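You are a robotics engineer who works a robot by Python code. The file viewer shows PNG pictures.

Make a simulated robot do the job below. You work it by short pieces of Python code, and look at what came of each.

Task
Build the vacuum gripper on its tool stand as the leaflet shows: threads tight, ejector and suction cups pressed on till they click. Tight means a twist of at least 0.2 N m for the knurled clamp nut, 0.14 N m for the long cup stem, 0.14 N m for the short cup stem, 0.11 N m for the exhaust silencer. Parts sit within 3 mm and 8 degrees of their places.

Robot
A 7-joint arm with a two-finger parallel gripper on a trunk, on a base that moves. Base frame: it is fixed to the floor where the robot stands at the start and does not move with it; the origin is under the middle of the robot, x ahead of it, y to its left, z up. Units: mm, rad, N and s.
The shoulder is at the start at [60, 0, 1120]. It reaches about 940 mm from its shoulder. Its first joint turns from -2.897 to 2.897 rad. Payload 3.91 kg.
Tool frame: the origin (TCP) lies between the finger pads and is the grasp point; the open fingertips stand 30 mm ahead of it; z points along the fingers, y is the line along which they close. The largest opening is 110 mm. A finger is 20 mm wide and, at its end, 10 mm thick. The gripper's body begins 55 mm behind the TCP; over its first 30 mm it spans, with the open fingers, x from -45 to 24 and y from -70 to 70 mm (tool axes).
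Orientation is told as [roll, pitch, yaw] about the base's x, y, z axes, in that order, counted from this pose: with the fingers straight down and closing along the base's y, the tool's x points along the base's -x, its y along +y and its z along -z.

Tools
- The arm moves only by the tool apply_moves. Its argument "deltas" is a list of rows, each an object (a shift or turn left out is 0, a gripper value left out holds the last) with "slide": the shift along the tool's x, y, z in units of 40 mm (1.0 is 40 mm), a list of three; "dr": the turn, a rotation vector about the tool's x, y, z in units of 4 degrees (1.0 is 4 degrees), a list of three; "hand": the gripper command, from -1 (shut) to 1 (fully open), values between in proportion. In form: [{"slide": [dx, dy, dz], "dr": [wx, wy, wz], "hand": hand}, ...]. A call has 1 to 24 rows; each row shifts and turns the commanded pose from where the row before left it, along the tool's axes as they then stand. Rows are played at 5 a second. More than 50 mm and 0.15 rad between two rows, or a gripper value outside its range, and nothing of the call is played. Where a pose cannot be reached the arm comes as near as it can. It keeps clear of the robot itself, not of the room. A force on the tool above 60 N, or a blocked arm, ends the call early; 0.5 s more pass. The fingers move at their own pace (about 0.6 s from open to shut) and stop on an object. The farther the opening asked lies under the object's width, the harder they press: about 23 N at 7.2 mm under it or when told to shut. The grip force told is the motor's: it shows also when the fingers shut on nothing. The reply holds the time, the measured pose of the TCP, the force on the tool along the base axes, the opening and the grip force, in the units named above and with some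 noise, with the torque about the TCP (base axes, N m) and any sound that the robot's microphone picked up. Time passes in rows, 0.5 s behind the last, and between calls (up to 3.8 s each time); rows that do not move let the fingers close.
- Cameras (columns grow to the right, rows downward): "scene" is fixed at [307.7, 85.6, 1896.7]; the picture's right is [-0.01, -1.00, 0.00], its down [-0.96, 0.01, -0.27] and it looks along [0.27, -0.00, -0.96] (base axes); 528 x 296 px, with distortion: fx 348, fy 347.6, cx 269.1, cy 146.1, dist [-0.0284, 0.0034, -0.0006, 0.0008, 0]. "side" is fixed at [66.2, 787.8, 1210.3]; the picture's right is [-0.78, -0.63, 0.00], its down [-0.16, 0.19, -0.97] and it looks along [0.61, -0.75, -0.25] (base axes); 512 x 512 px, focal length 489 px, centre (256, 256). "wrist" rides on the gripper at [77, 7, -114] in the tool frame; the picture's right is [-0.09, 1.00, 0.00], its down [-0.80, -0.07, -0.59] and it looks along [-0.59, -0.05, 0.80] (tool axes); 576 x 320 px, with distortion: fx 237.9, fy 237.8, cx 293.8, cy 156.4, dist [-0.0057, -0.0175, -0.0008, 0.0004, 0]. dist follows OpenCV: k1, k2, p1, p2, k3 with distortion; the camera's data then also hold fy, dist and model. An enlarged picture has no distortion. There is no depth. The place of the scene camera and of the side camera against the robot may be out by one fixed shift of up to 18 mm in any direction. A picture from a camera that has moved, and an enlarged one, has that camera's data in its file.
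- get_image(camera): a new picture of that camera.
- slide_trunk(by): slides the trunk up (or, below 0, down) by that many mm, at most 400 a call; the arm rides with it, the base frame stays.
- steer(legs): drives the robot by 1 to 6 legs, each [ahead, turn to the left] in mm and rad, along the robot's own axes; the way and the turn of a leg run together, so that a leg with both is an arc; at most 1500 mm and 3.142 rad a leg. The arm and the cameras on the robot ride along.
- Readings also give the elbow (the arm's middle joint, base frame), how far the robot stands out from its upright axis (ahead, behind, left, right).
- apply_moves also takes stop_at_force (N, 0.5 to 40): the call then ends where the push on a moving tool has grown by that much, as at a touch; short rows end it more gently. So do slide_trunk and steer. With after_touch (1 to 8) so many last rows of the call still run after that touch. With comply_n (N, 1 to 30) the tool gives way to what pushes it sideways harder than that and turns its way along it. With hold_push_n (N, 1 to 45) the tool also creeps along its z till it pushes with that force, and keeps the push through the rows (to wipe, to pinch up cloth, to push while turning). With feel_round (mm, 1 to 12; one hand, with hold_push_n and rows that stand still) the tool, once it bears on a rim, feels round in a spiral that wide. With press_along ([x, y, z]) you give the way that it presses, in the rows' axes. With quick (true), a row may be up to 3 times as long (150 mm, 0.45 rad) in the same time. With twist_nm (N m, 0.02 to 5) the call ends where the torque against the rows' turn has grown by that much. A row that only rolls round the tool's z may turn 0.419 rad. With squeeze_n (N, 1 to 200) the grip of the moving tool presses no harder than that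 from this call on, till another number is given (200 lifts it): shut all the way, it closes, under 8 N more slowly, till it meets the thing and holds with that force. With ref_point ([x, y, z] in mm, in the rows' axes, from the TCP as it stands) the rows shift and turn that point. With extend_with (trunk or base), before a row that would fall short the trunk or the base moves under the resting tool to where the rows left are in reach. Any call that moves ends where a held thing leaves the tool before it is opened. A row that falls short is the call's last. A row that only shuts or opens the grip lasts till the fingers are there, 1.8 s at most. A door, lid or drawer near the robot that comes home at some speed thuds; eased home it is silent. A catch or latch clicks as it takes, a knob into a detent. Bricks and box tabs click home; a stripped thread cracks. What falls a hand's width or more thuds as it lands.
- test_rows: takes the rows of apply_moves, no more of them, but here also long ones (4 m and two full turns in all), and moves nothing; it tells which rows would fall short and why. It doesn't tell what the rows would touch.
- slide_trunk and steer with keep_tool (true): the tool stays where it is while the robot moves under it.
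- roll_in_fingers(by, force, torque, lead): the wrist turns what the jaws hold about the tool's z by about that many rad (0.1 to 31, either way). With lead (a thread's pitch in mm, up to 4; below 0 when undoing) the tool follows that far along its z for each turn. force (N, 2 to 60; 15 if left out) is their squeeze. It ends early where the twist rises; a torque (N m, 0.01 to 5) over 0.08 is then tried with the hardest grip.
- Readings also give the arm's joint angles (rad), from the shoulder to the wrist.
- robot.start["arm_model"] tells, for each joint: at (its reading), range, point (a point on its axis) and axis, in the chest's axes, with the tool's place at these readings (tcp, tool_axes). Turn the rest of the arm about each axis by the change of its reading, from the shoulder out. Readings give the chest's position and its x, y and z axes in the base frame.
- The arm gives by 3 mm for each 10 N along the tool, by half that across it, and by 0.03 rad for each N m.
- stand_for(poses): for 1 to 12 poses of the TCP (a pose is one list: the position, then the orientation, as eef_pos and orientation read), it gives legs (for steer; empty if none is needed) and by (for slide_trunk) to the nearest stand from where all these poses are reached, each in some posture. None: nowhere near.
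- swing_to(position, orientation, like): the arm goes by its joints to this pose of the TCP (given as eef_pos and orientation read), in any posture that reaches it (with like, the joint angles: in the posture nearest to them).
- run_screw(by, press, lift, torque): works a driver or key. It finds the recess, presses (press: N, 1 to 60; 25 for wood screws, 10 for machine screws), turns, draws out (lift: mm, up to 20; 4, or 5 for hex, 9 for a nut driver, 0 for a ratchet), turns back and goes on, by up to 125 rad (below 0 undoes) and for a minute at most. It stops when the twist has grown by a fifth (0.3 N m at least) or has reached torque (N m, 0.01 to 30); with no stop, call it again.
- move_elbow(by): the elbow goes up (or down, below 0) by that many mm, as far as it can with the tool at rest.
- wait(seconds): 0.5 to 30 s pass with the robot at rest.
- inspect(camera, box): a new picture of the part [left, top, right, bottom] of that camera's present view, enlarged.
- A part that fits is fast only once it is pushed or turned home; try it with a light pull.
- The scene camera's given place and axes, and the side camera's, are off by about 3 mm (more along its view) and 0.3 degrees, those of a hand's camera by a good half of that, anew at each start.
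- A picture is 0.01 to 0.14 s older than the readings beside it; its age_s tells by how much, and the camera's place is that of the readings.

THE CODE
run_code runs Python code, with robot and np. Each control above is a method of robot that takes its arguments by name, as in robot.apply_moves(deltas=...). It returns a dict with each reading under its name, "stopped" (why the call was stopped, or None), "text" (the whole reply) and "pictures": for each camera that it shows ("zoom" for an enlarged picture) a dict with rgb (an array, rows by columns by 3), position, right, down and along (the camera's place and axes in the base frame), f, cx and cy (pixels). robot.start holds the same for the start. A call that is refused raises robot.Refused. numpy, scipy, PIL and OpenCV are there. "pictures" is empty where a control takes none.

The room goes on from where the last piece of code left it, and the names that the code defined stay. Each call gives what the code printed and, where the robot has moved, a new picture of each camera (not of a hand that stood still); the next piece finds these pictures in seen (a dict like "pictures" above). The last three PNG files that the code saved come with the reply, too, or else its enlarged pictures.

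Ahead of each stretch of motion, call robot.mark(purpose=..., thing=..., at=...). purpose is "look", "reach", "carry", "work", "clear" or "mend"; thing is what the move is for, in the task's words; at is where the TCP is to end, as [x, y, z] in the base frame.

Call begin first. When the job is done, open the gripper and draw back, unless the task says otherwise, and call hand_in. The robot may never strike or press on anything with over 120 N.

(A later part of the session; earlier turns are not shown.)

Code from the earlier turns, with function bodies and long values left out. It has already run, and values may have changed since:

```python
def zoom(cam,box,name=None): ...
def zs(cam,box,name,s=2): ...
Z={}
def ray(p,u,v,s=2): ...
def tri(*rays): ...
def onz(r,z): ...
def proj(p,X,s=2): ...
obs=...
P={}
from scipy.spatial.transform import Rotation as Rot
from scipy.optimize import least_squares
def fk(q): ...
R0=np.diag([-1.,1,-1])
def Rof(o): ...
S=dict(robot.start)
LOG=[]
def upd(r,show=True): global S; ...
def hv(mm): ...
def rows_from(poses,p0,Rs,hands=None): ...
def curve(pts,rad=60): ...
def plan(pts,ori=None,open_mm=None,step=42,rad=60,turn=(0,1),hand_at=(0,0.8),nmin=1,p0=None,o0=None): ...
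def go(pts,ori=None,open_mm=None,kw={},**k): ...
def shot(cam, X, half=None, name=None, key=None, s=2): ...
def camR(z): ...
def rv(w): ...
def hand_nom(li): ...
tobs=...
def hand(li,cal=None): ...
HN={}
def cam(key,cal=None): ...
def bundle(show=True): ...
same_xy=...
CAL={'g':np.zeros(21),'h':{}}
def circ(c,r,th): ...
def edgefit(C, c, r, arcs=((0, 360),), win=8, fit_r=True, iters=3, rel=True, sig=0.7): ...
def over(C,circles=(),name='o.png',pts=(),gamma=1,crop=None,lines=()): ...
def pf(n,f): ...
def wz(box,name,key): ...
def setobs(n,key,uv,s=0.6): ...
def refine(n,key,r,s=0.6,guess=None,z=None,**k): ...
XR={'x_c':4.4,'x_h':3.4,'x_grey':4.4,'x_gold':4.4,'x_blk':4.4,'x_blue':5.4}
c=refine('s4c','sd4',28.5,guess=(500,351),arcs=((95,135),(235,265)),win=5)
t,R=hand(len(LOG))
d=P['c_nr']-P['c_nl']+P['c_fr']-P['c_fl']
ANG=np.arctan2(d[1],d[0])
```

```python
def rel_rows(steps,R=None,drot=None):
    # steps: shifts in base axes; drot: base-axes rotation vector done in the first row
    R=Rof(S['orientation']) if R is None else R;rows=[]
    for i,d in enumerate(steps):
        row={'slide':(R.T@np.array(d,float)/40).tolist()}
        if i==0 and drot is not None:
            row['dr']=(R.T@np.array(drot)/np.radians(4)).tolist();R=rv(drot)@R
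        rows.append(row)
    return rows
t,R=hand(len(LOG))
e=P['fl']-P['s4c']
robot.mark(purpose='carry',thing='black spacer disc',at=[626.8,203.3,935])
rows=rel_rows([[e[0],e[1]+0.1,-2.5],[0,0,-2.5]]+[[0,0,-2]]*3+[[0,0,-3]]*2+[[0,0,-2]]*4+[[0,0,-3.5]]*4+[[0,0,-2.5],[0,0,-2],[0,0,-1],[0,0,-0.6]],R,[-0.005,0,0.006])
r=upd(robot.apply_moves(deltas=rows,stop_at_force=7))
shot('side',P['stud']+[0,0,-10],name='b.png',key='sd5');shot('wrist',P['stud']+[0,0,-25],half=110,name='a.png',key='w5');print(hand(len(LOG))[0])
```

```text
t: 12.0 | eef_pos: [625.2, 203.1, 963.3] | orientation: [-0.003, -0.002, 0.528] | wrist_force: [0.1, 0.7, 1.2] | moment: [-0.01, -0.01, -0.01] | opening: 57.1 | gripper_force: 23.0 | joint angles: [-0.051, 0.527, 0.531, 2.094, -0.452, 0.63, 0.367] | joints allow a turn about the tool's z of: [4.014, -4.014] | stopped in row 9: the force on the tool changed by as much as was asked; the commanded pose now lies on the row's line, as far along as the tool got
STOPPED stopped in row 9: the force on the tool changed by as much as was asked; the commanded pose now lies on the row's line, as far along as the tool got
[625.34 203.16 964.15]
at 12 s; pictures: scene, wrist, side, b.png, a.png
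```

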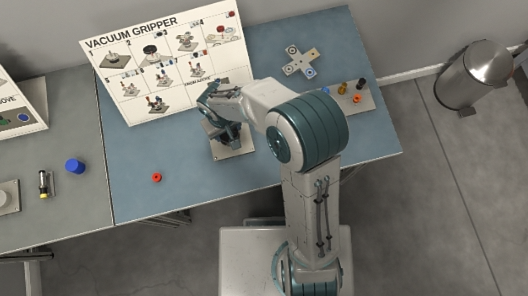

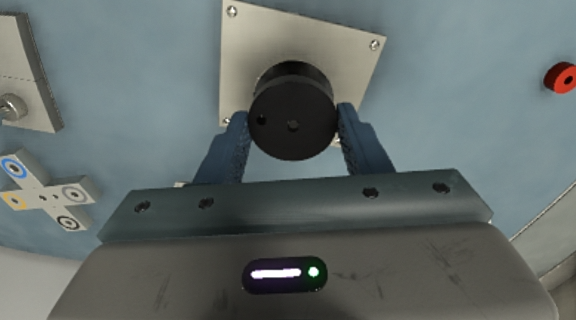

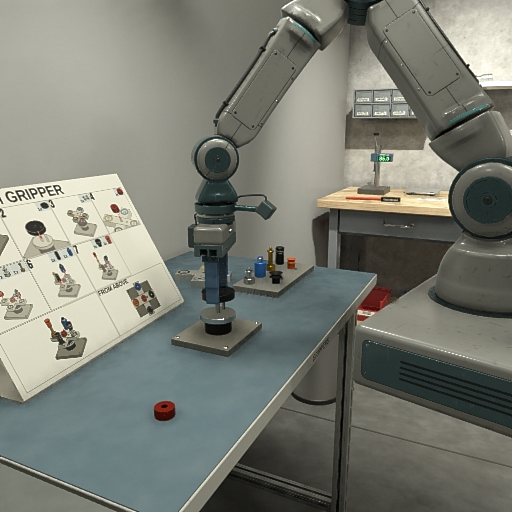

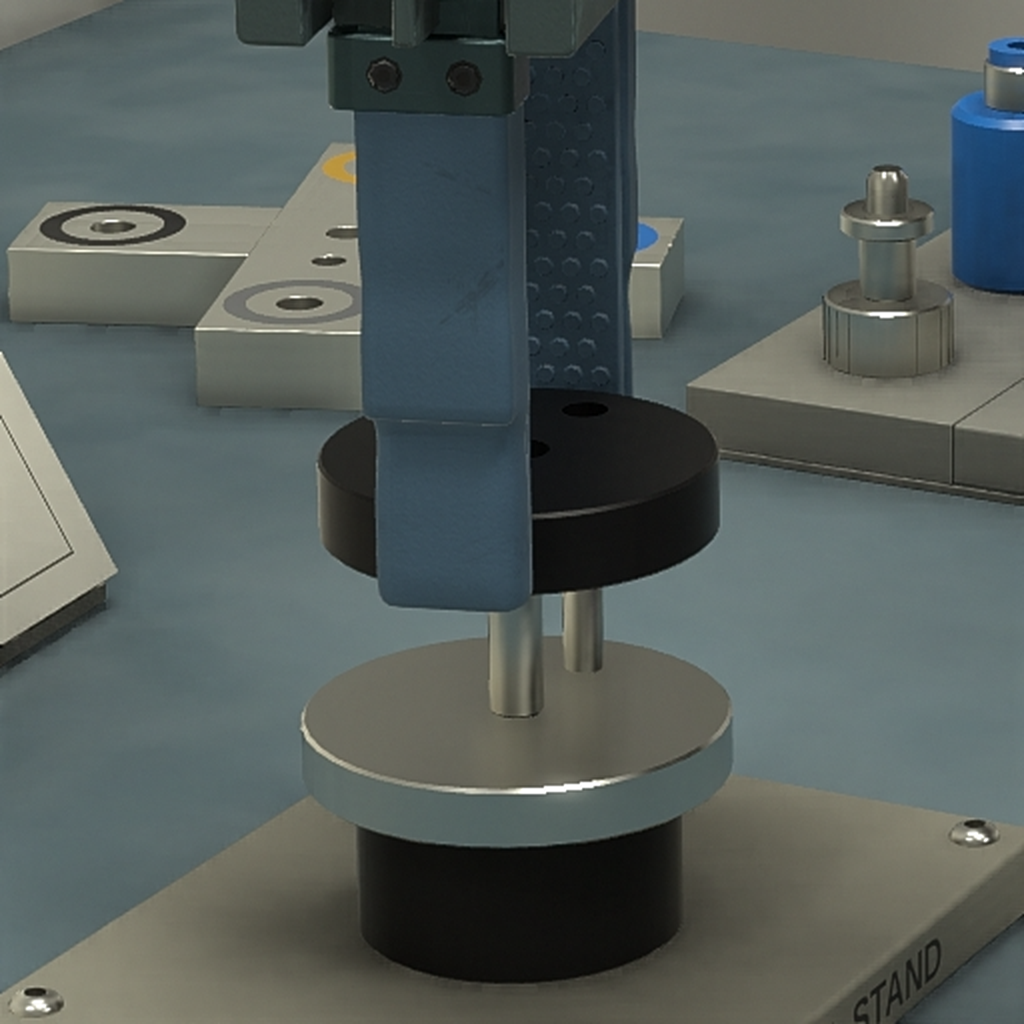

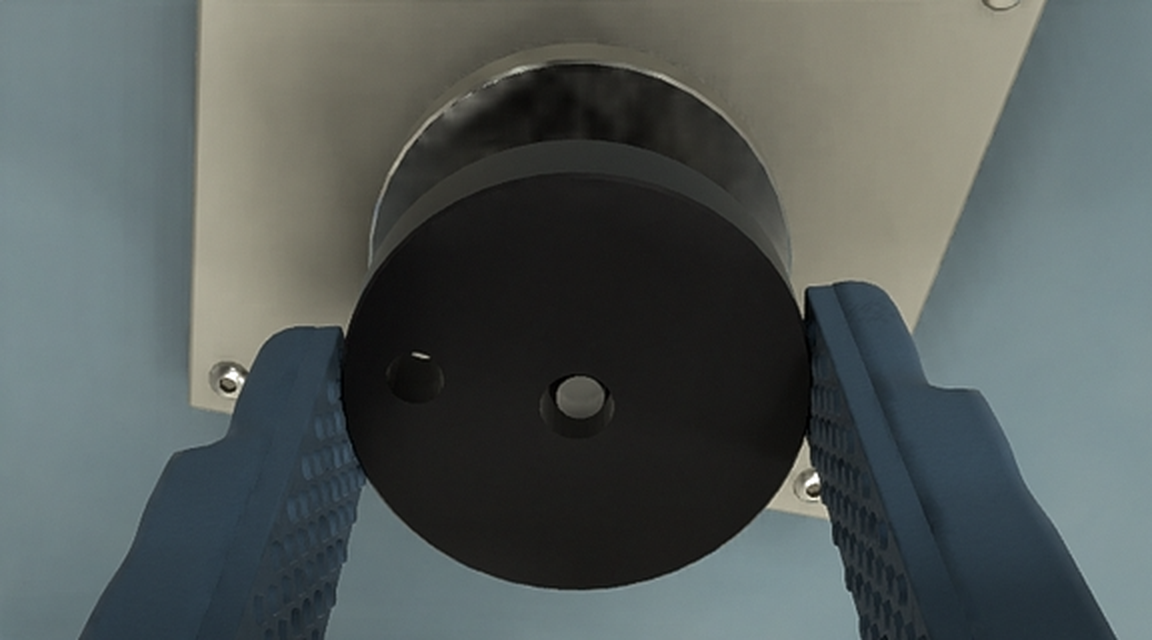

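```python
def localise(key,feats,show=True):
    # fit this stop's hand pose to known fixed points: feats = [(X,(u,v),sigma)]
    li=Z[key]['li'];HN[li]=hand_nom(li);sh=np.r_[[0.7]*3,[1.0]*3]
    def res(x):
        cal={'g':CAL['g'],'h':{li:x}};C=cam(key,cal)
        return np.concatenate([x/sh]+[(proj(C,X)-uv)/s for X,uv,s in feats])
    s=least_squares(res,np.zeros(6));CAL['h'][li]=s.x
    if show: print('hand corr',s.x,s.fun[6:])
C=cam('w5');f=edgefit(C,P['fl'],31.2,arcs=((-90,90),),win=8,fit_r=False);pf('fl',f)
localise('w5',[(P['fl'],f['uv'],1),(P['c_fr'],(191,406),1.5)])
C=cam('w5');D=cam('sd5')
a=edgefit(C,onz(ray(C,577,406),943),4.45);b=edgefit(C,onz(ray(C,415,378),943),3.4)
c=edgefit(D,onz(ray(D,518,450),943),28.6,arcs=((95,135),(235,265)),win=5,fit_r=False);d=edgefit(D,onz(ray(D,585,410),943),3.3,win=4)
A=tri(ray(C,*a['uv']),ray(D,*c['uv']));B=tri(ray(C,*b['uv']),ray(D,*d['uv']));print(A,B,A[0]-P['fl'])
dd=b['c']-a['c'];print(np.degrees(np.arctan2(dd[1],dd[0])),np.linalg.norm(dd))
st=edgefit(C,onz(ray(C,580,397),939.6),2.8,win=4);pf('stud',st);t,R=hand(len(LOG));print(t,R.T@(A[0]-t))
```

```text
fl [625.87 203.58 903.34] r 31.20 uv [580.24 281.9 ] med 0.53 57
hand corr [ 0.42 -0.74  0.01 -0.08 -0.1   0.09] [-0.33 -0.14  0.13  0.29]
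(array([625.56, 201.86, 943.47]), [0.09, 0.09]) (array([630.24, 182.52, 943.58]), [0.21, 0.21]) [-0.73 -0.92 40.13]
-76.5983087696151 20.00082197386227
stud [625.88 202.55 939.6 ] r 3.04 uv [580.16 397.53] med 0.23 120
[625.76 202.42 964.15] [ 0.51 -0.34 20.68]
at 12 s; pictures: none, as the robot has not moved
```

```python
rows=rel_rows([[0.55,0.8,-1],[0,0,-2],[0,0,-2],[0,0,-2],[0,0,-2.5]]+[[0,0,-3.5]]*4+[[0,0,-2.5],[0,0,-2],[0,0,-1],[0,0,-0.5]],R,[0.002,0.001,0.001])
r=upd(robot.apply_moves(deltas=rows,stop_at_force=10))
shot('side',P['stud']+[0,0,-10],name='b.png',key='sd6');shot('wrist',P['stud']+[0,0,-25],half=110,name='a.png',key='w6');print(hand(len(LOG))[0])
```

```text
t: 13.4 | eef_pos: [625.2, 203.2, 963.3] | orientation: [-0.003, -0.001, 0.528] | wrist_force: [0.0, -0.5, 0.2] | moment: [0.01, -0.04, 0.0] | opening: 57.1 | gripper_force: 23.5 | joint angles: [-0.054, 0.527, 0.529, 2.093, -0.45, 0.632, 0.367] | joints allow a turn about the tool's z of: [4.014, -4.014] | stopped in row 5: the force on the tool changed by as much as was asked; the commanded pose now lies on the row's line, as far along as the tool got
STOPPED stopped in row 5: the force on the tool changed by as much as was asked; the commanded pose now lies on the row's line, as far along as the tool got
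[626.14 202.47 963.94]
at 13 s; pictures: scene, wrist, side, b.png, a.png
```

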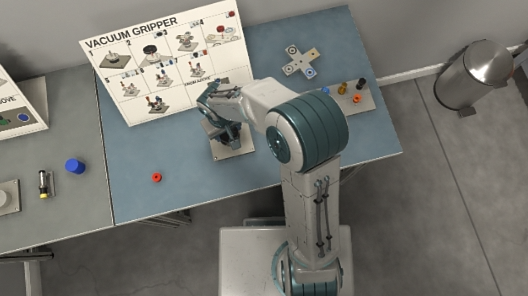

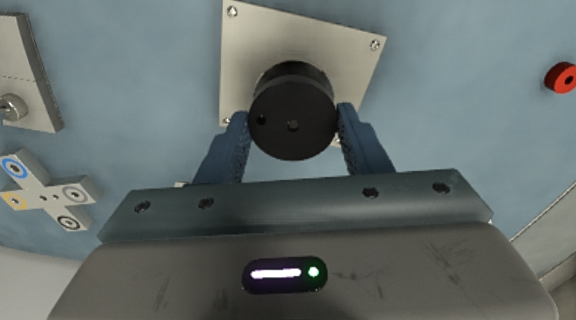

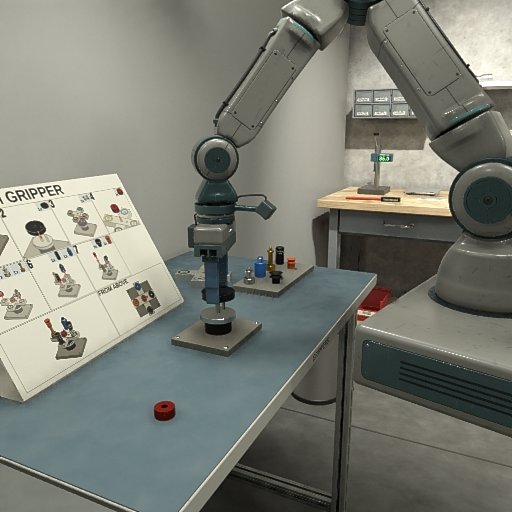

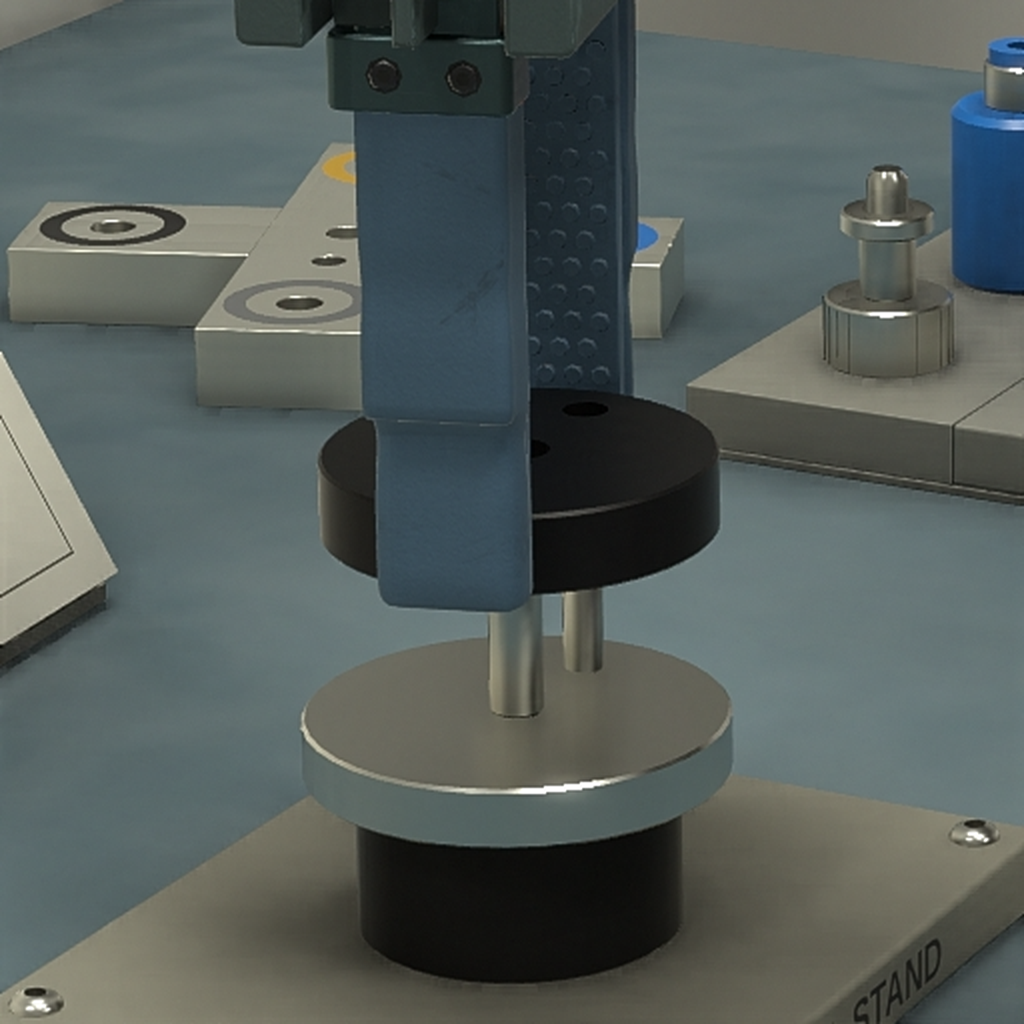

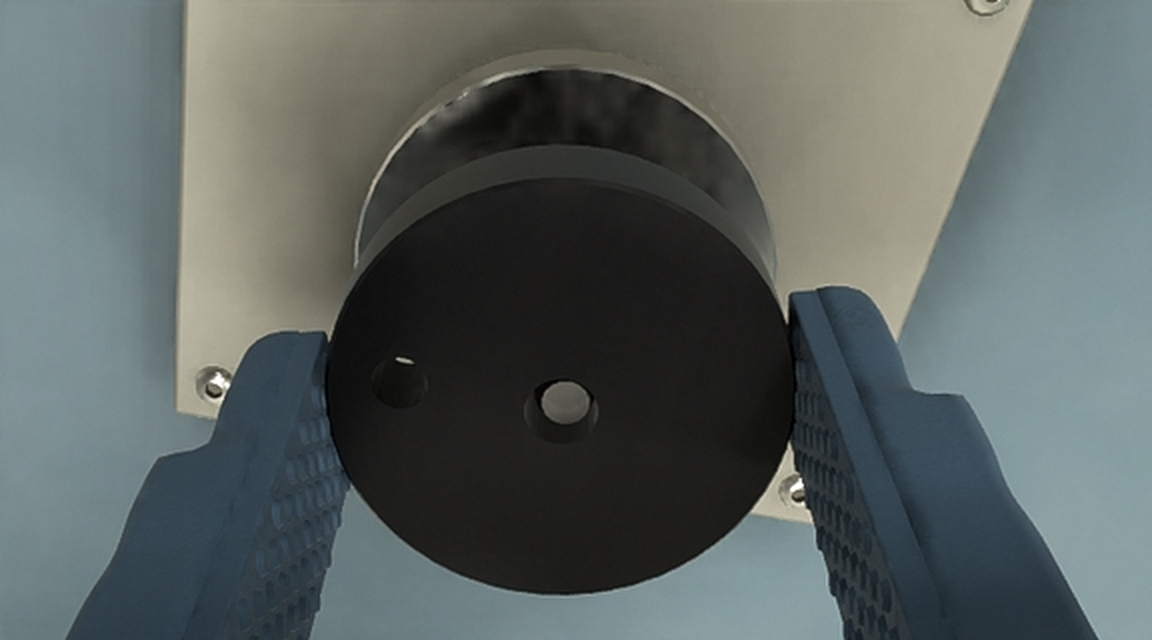

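```python
robot.mark(purpose='mend',thing='black spacer disc',at=[626.5,203.3,965])
r=upd(robot.apply_moves(deltas=rel_rows([[0.1,0.2,1.0]],R)))
def meas_sp(n):
    shot('side',P['stud']+[0,0,-10],key='sd%d'%n);shot('wrist',P['stud']+[0,0,-25],half=110,name='a.png',key='w%d'%n)
    C=cam('w%d'%n);f=edgefit(C,P['fl'],31.2,arcs=((-90,90),),win=10,fit_r=False);localise('w%d'%n,[(P['fl'],f['uv'],1)])
    C=cam('w%d'%n);D=cam('sd%d'%n);t,R=hand(len(LOG));c0=t+R@[0.5,-0.3,20.7];h0=c0+20*np.array([np.cos(ANG),np.sin(ANG),0])
    a=edgefit(C,c0,4.45);b=edgefit(C,h0,3.4);d=edgefit(D,h0,3.3,win=6)
    B=tri(ray(C,*b['uv']),ray(D,*d['uv']));A=onz(ray(C,*a['uv']),B[0][2]);dd=b['c']-a['c']
    print(B,'off',A-P['fl'],np.degrees(np.arctan2(dd[1],dd[0])),t)
    return C
C=meas_sp(7);pf('stud',edgefit(C,P['stud'],3,win=6))
```

```text
t: 13.9 | eef_pos: [626.9, 203.5, 964.6] | orientation: [-0.003, -0.001, 0.528] | wrist_force: [0.4, -0.1, -0.1] | moment: [0.03, -0.03, 0.0] | opening: 57.1 | gripper_force: 22.7 | joint angles: [-0.056, 0.527, 0.529, 2.091, -0.449, 0.635, 0.367] | joints allow a turn about the tool's z of: [4.014, -4.014]
hand corr [-1.04  0.24 -0.37  0.03  0.13 -0.  ] [ 0.2  -0.27]
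(array([630.31, 183.42, 943.82]), [0.22, 0.22]) off [-1.22 -0.04 40.48] -75.54628388280359 [625.92 203.54 963.78]
stud [625.78 202.45 939.62] r 3.00 uv [567.54 399.54] med 0.24 120
at 14 s; pictures: scene, wrist, side, a.png
```

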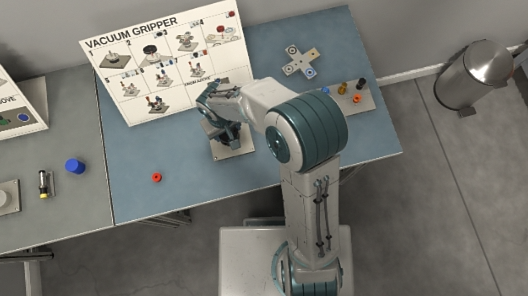

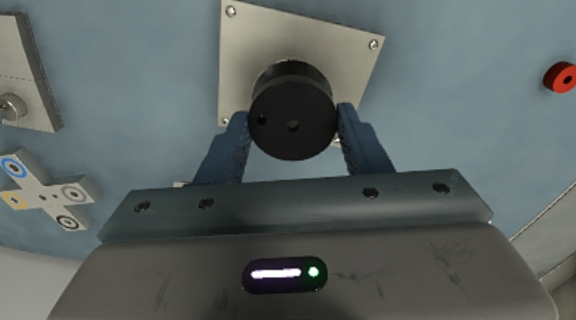

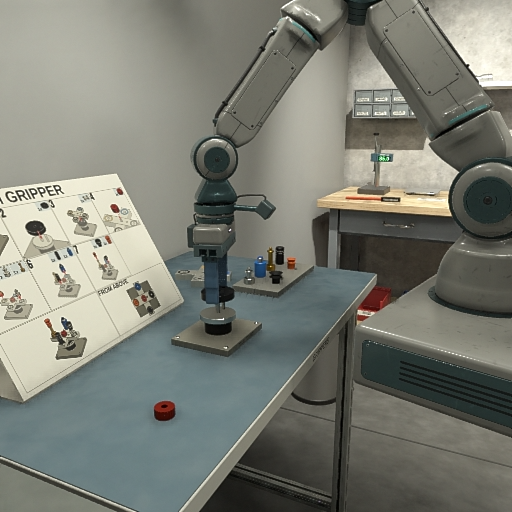

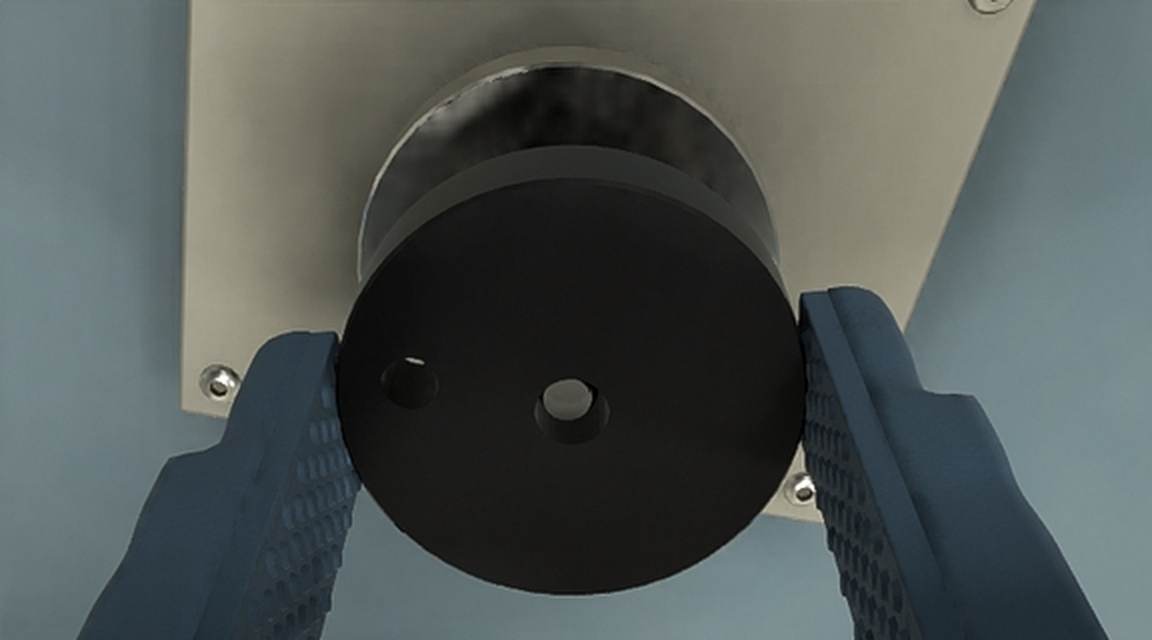

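```python
robot.mark(purpose='carry',thing='black spacer disc',at=[626.8,203.3,935])
rows=rel_rows([[0.6,-0.05,0],[0,0,-0.7],[0,0,-2],[0,0,-2],[0,0,-2],[0,0,-3]]+[[0,0,-3.5]]*4+[[0,0,-2.5],[0,0,-2],[0,0,-1.2],[0,0,-0.7]],R)
r=upd(robot.apply_moves(deltas=rows,stop_at_force=10))
shot('side',P['stud']+[0,0,-10],name='b.png',key='sd8');shot('wrist',P['stud']+[0,0,-25],half=110,name='a.png',key='w8');print(hand(len(LOG))[0])
```

```text
t: 17.0 | eef_pos: [625.8, 202.7, 936.4] | orientation: [-0.003, -0.002, 0.528] | wrist_force: [-1.6, -0.7, 2.9] | moment: [0.03, 0.0, 0.02] | opening: 57.1 | gripper_force: 22.7 | joint angles: [-0.096, 0.585, 0.478, 2.1, -0.497, 0.567, 0.407] | joints allow a turn about the tool's z of: [4.014, -4.014]
[626.09 203.67 936.58]
at 17 s; pictures: scene, wrist, side, b.png, a.png
```

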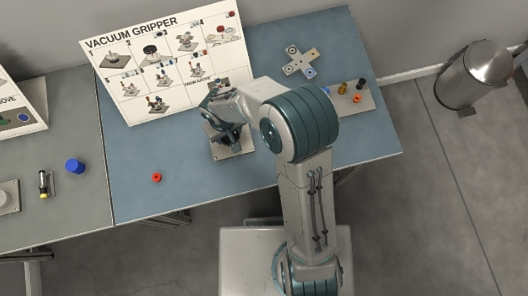

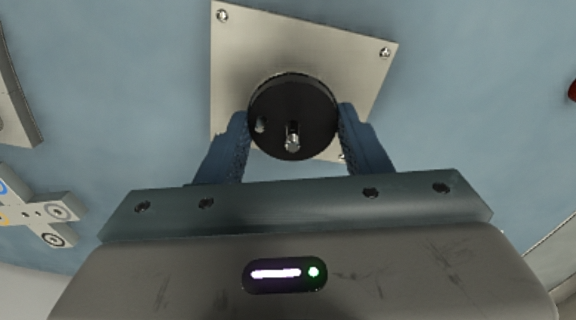

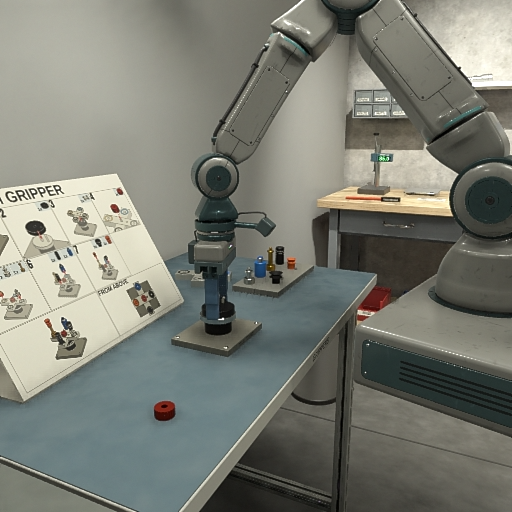

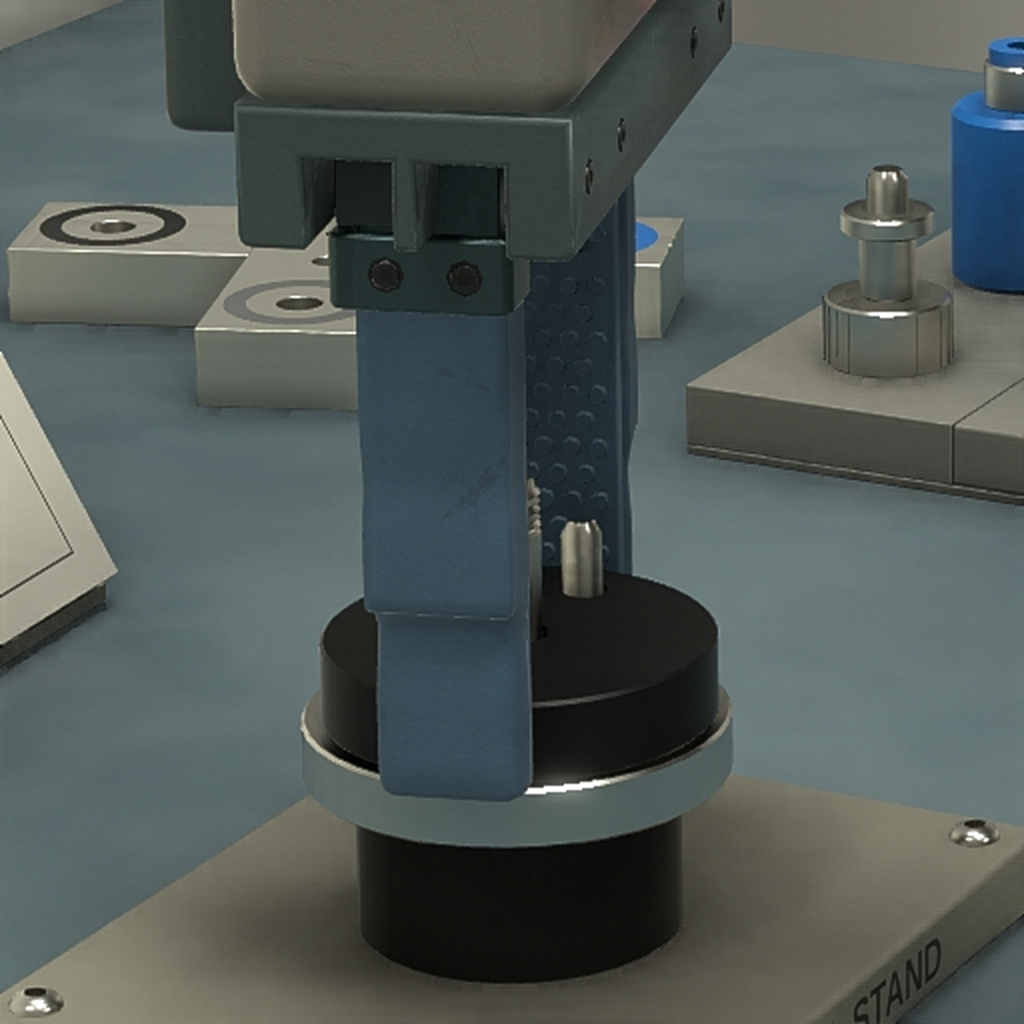

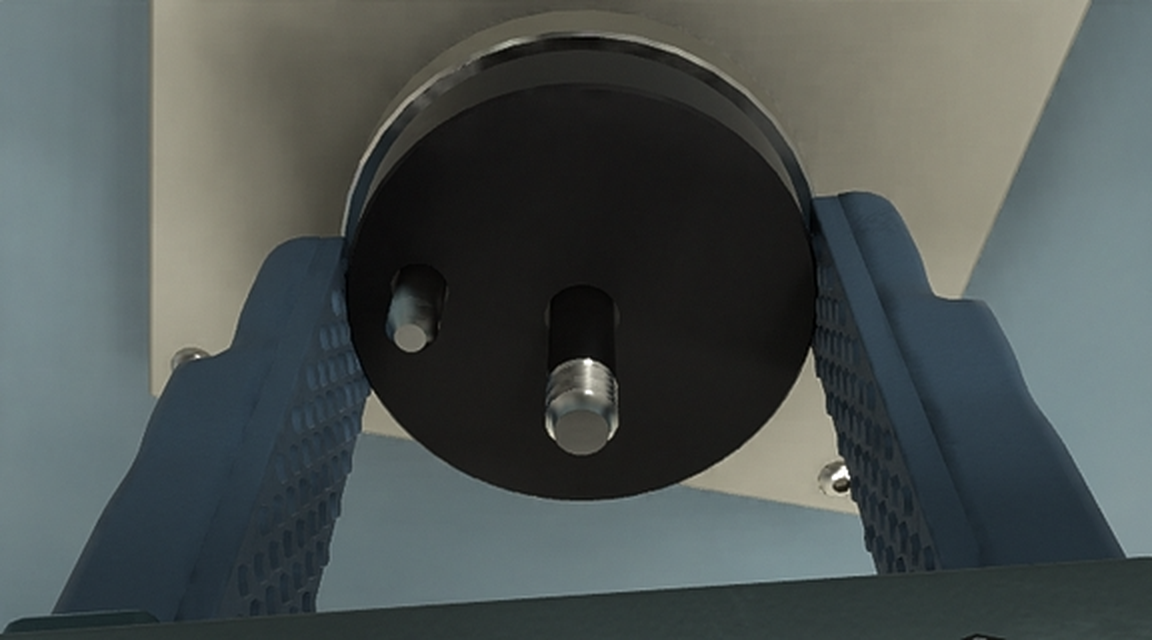

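```python
refine('stud','w8',3,guess=(581,431),win=4);refine('pin','w8',1.65,guess=(411,338),win=4);refine('fl','w8',31.2,arcs=((-70,70),),win=10,fit_r=False,s=1.5)
setobs('c_fr','w8',(151,394),2.5)
refine('stud','w5',3,guess=(580,397),win=4);refine('fl','w5',31.2,arcs=((-90,90),),win=8,fit_r=False,s=1.5);setobs('c_fr','w5',(191,406),1.5)
bundle()
for k in ['fl','stud','pin','x_c','c_nl_b']:print(k,P[k])
d=P['x_grey']-P['x_gold'];XA=np.arctan2(d[1],d[0]);d=P['x_blk']-P['x_blue'];print(np.degrees(XA),np.degrees(np.arctan2(d[1],d[0])),np.linalg.norm(d))
yawX=XA-np.radians(135)
robot.mark(purpose='clear',thing='black spacer disc',at=[626,203,985])
upd(robot.apply_moves(deltas=[{'hand':hv(84)}]))
t=np.array(S['eef_pos'])
robot.mark(purpose='reach',thing='cross-shaped manifold',at=[890,-25,892])
go([[t[0],t[1],1005],[745,70,1010],[P['x_c'][0],P['x_c'][1],995],[P['x_c'][0],P['x_c'][1],925]],ori=yawX,turn=(0.12,0.85),rad=45)
shot('wrist',P['x_c'],half=120,name='a.png',key='w9');shot('side',P['x_c']+[0,0,15],name='b.png',key='sd9');shot('side',P['stud']+[0,0,-20],name='c.png',key='sd9s')
```

```text
stud w8 [626.31 203.33 939.62] r 3.03 uv [581.53 432.44] med 0.22 106
pin w8 [631.07 183.89 926.42] r 1.84 uv [410.24 338.27] med 0.03 120
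fl w8 [626.56 203.53 903.34] r 31.20 uv [582.17 277.34] med 0.35 47
stud w5 [625.87 202.54 939.62] r 3.04 uv [580.15 397.54] med 0.24 120
fl w5 [626.29 202.85 903.34] r 31.20 uv [580.37 281.89] med 0.58 57
cost 33.18784544689181 g [[3.05, -3.08, 4.11], [0.79, 0.94, 0.5], [4.58, -0.86, -2.81], [-0.36, -1.39, 0.06], [1.82, 1.27, 2.0], [-1.69, -0.49, 0.6], [-4.03, -0.03, -1.0]]
{0: array([ 0.12,  0.33, -0.02,  1.13, -0.38, -0.66]), 1: array([-0.08,  0.03, -0.01,  0.01,  0.57, -0.15]), 2: array([-0.33,  0.29, -0.6 ,  1.25,  0.28,  1.52]), 4: array([ 0.06, -0.06,  0.51, -0.8 , -0.77, -0.12]), 5: array([ 0.43, -0.31,  0.27, -0.29,  0.44, -0.16]), 8: array([-0.2 , -0.25, -0.19, -0.11,  0.03,  0.37])}
[('pin', 'w0', [0.0, 5.1]), ((10, 55, 30), 'w_h0', [-3.2, -1.2]), ((-10, 55, 30), 'w_h0', [-2.4, 3.7]), ((10, -55, 30), 'w_h0', [1.1, -2.8]), ((-10, 40, 30), 'w2_f', [-2.6, 1.5]), ((10, -40, 30), 'w2_f', [4.6, -2.3]), ((-10, -40, 30), 'w2_f', [6.6, 2.1]), ((-10, -40, 30), 'sd_h2', [-0.8, -2.8])]
fl [626.2  203.14 903.23]
stud [626.18 203.12 939.33]
pin [630.88 183.63 926.3 ]
x_c [890.15 -24.92 874.18]
c_nl_b [557.89 252.89 858.59]
123.77795326860974 33.869480089337124 97.99624320684026
t: 17.7 | eef_pos: [625.7, 203.9, 935.4] | orientation: [0.0, 0.003, 0.528] | wrist_force: [-0.2, -0.2, 0.7] | mean force: [0.17, -0.2, 1.4] | moment: [0.0, 0.01, -0.01] | opening: 83.6 | gripper_force: 0.0 | joint angles: [-0.094, 0.586, 0.48, 2.098, -0.494, 0.569, 0.401] | joints allow a turn about the tool's z of: [4.014, -4.014]
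t: 20.9 | eef_pos: [890.6, -25.2, 922.6] | orientation: [0.001, -0.001, -0.19] | wrist_force: [0.4, -0.2, -0.4] | moment: [-0.03, -0.04, -0.01] | opening: 83.6 | gripper_force: 0.0 | joint angles: [0.202, 0.998, 0.297, 1.211, -0.298, 0.974, 0.325] | joints allow a turn about the tool's z of: [3.316, -3.665]
at 21 s; pictures: scene, wrist, side, a.png, b.png, c.png
```

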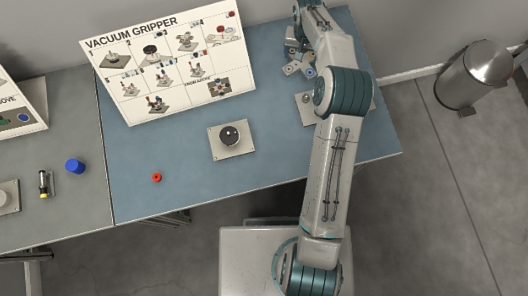

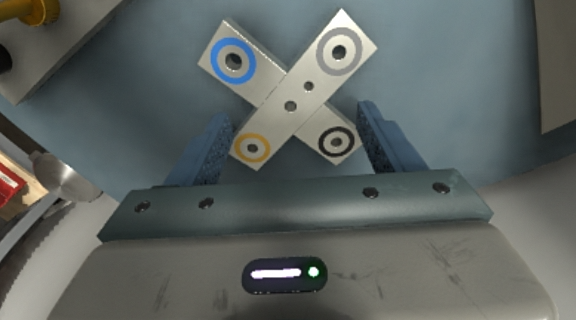

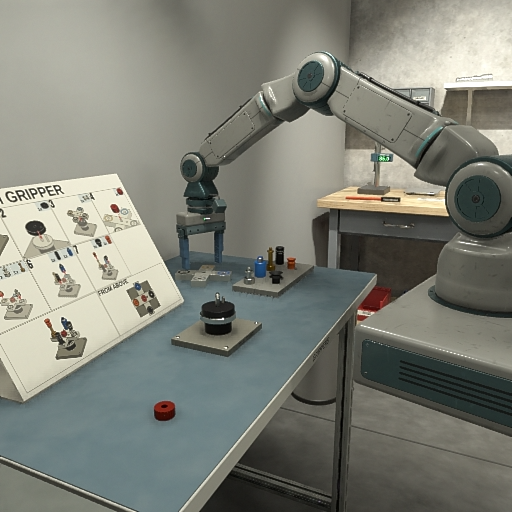

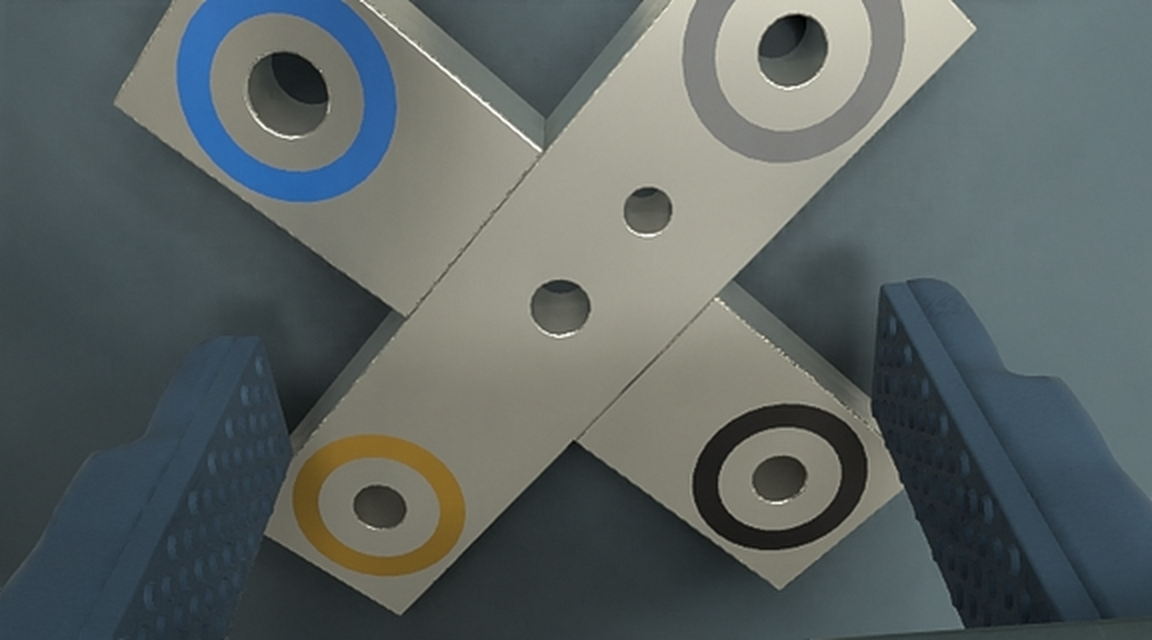

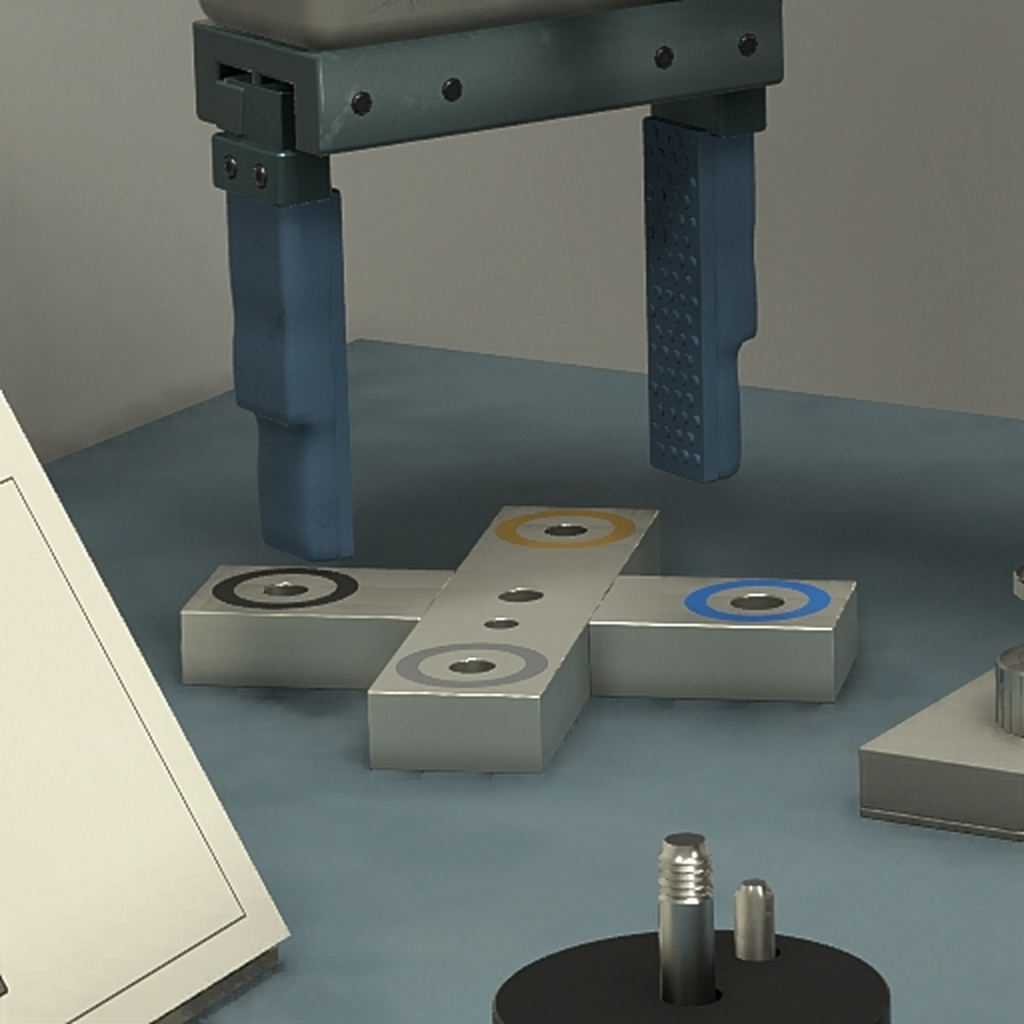

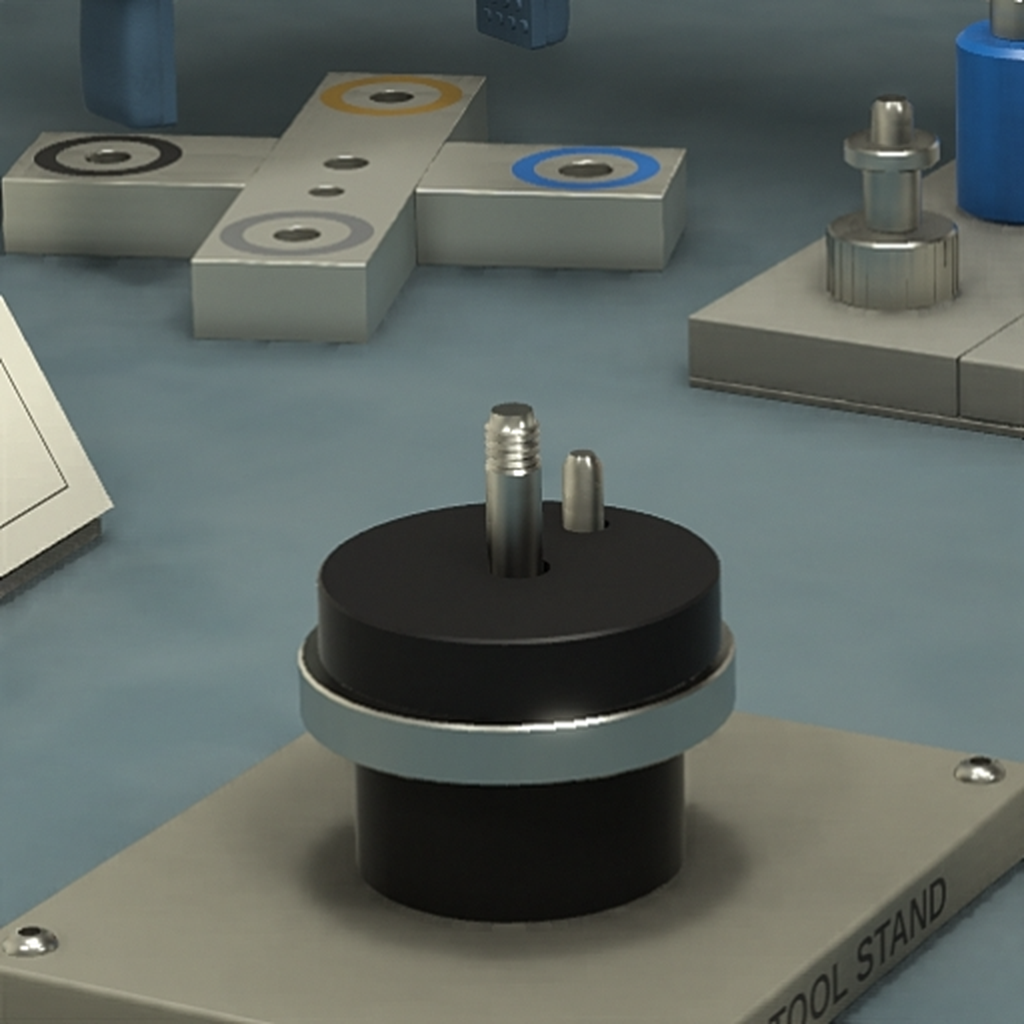

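```python
for n,g in {'x_c':(560,308),'x_h':(648,211)}.items(): refine(n,'w9',XR[n]+.1,guess=g,win=4,s=1.2)
for n,g in {'x_grey':(793,51),'x_gold':(380,507),'x_blk':(779,479),'x_blue':(289,95)}.items():
    refine(n,'w9',14.3,guess=g,win=6)
    for key in['sc_cross','sd_cross','w4_x']: refine(n,key,14.3,win=3)
tobs+=[((-10,-41.8,30),'sd9',651,466,2),((10,-41.8,30),'sd9',704,482,2),((10,41.8,30),'sd9',353,556,2)]
bundle()
t,R=hand(len(LOG));print(t,P['x_c'],R.T@(P['x_c']-t),Rot.from_matrix(R@R0).as_euler('xyz')*1000,yawX,P['c_nl_b'],P['fl'])
print([np.linalg.norm(P[n]-P['x_c']).round(2) for n in XR])
C=cam('w9')
for uv in [(407,318),(715,298),(542,151),(577,440)]: print(R.T@(onz(ray(C,*uv),P['x_c'][2])-P['x_c']))
```

```text
x_c w9 [888.52 -26.45 874.18] r 4.56 uv [560.46 307.61] med 0.25 120
x_h w9 [877.49  -9.94 874.18] r 3.52 uv [648.01 211.04] med 0.25 120
x_grey w9 [861.61  13.96 874.18] r 14.84 uv [793.01  51.94] med 0.22 75
x_grey sc_cross [863.14  15.79 874.18] r 14.93 uv [370.42 385.72] med 0.01 120
x_grey sd_cross [863.73  15.02 874.18] r 14.94 uv [417.39 522.41] med 0.21 120
x_grey w4_x [863.39  15.54 874.18] r 14.98 uv [578.58 354.4 ] med 0.03 120
x_gold w9 [915.85 -67.06 874.19] r 14.82 uv [379.36 508.63] med 0.02 120
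x_gold sc_cross [917.64 -65.78 874.19] r 14.83 uv [659.2  203.86] med 0.02 120
x_gold sd_cross [918.43 -66.74 874.19] r 14.80 uv [512.34 384.66] med 0.27 118
x_gold w4_x [918.05 -66.12 874.19] r 14.84 uv [188.37 405.09] med 0.23 120
x_blk w9 [929.26   0.57 874.15] r 14.81 uv [779.68 480.42] med 0.03 120
x_blk sc_cross [931.14   2.34 874.15] r 14.85 uv [411.68 164.3 ] med 0.01 120
x_blk sd_cross [931.87   1.58 874.15] r 14.81 uv [228.52 444.81] med 0.24 120
x_blk w4_x [931.57   2.06 874.15] r 14.89 uv [534.6  519.68] med 0.21 120
x_blue w9 [848.21 -53.64 874.16] r 14.83 uv [287.56  95.53] med 0.03 94
x_blue sc_cross [849.67 -52.28 874.16] r 14.86 uv [621.64 426.67] med 0.02 120
x_blue sd_cross [850.38 -53.32 874.16] r 14.83 uv [706.46 457.03] med 0.23 111
x_blue w4_x [849.94 -52.69 874.16] r 14.93 uv [194.62 211.12] med 0.02 120
cost 49.02880715567565 g [[4.36, -3.56, 3.81], [0.62, 1.32, 0.01], [4.8, 0.19, -3.81], [-0.03, -1.86, 0.51], [1.98, 1.73, 0.86], [-1.6, -0.35, 0.12], [-4.06, 0.43, -0.33]]
{0: array([ 0.08,  0.47, -0.12,  1.02, -0.16, -0.72]), 1: array([-0.18, -0.01, -0.1 , -0.18,  0.83,  0.03]), 2: array([-0.51,  0.21, -0.51,  0.67,  0.12,  1.06]), 4: array([ 0.09, -0.43,  0.21, -0.2 , -0.61, -0.49]), 5: array([ 0.36, -0.63,  0.17, -0.33,  0.48, -0.19]), 8: array([-0.27, -0.58, -0.29, -0.11,  0.04,  0.34]), 10: array([ 0.38,  1.22,  0.66,  0.25, -0.13, -0.37])}
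[('pin', 'w0', [-0.2, 5.0]), ((10, 55, 30), 'w_h0', [-4.4, -1.5]), ((-10, 55, 30), 'w_h0', [-3.4, 3.2]), ((10, -55, 30), 'w_h0', [1.6, -2.8]), ((-10, -55, 30), 'w_h0', [2.7, -0.8]), ((10, 40, 30), 'w2_f', [-4.3, -1.4]), ((-10, 40, 30), 'w2_f', [-4.2, 0.6]), ((10, -40, 30), 'w2_f', [5.0, -2.5]), ((-10, -40, 30), 'w2_f', [6.9, 1.5]), ((-10, -41.8, 30), 'sd9', [-5.1, -2.8]), ((10, 41.8, 30), 'sd9', [6.1, -1.5])]
[891.08 -23.81 923.26] [889.03 -25.1  874.61] [ 1.8  -1.74 48.64] [   1.68   -0.58 -190.31] -0.19586166427542784 [557.73 252.56 859.06] [625.92 202.79 903.67]
[np.float64(0.0), np.float64(19.97), np.float64(48.68), np.float64(49.17), np.float64(49.04), np.float64(48.89)]
[  0.36 -23.93  -0.04]
[-0.59 23.7   0.04]
[23.98 -0.43 -0.01]
[-23.94   0.42   0.01]
at 21 s; pictures: none, as the robot has not moved
```

```python
tobs=[((c[0],c[1]+0.55*np.sign(c[1]),c[2]),k,u,v,s) for c,k,u,v,s in tobs]
tgt=np.r_[P['x_c'][:2],891.0]
robot.mark(purpose='reach',thing='cross-shaped manifold',at=tgt.tolist())
def eul(R): return Rot.from_matrix(R@R0).as_euler('xyz')
rows=plan([tgt],ori=-0.204,step=12,p0=t,o0=eul(R))+[{'hand':-1}]
r=upd(robot.apply_moves(deltas=rows))
wz([150,30,430,186],'a.png','w10');shot('side',P['x_c']+[0,0,15],name='b.png',key='sd10')
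```

```text
t: 22.9 | eef_pos: [889.5, -27.0, 892.1] | orientation: [0.002, 0.001, -0.207] | wrist_force: [0.3, -0.1, -0.1] | moment: [0.05, 0.05, -0.06] | opening: 67.3 | gripper_force: 22.6 | joint angles: [0.194, 1.047, 0.279, 1.211, -0.302, 0.923, 0.342] | joints allow a turn about the tool's z of: [3.316, -3.665]
at 23 s; pictures: scene, wrist, side, a.png, b.png
```

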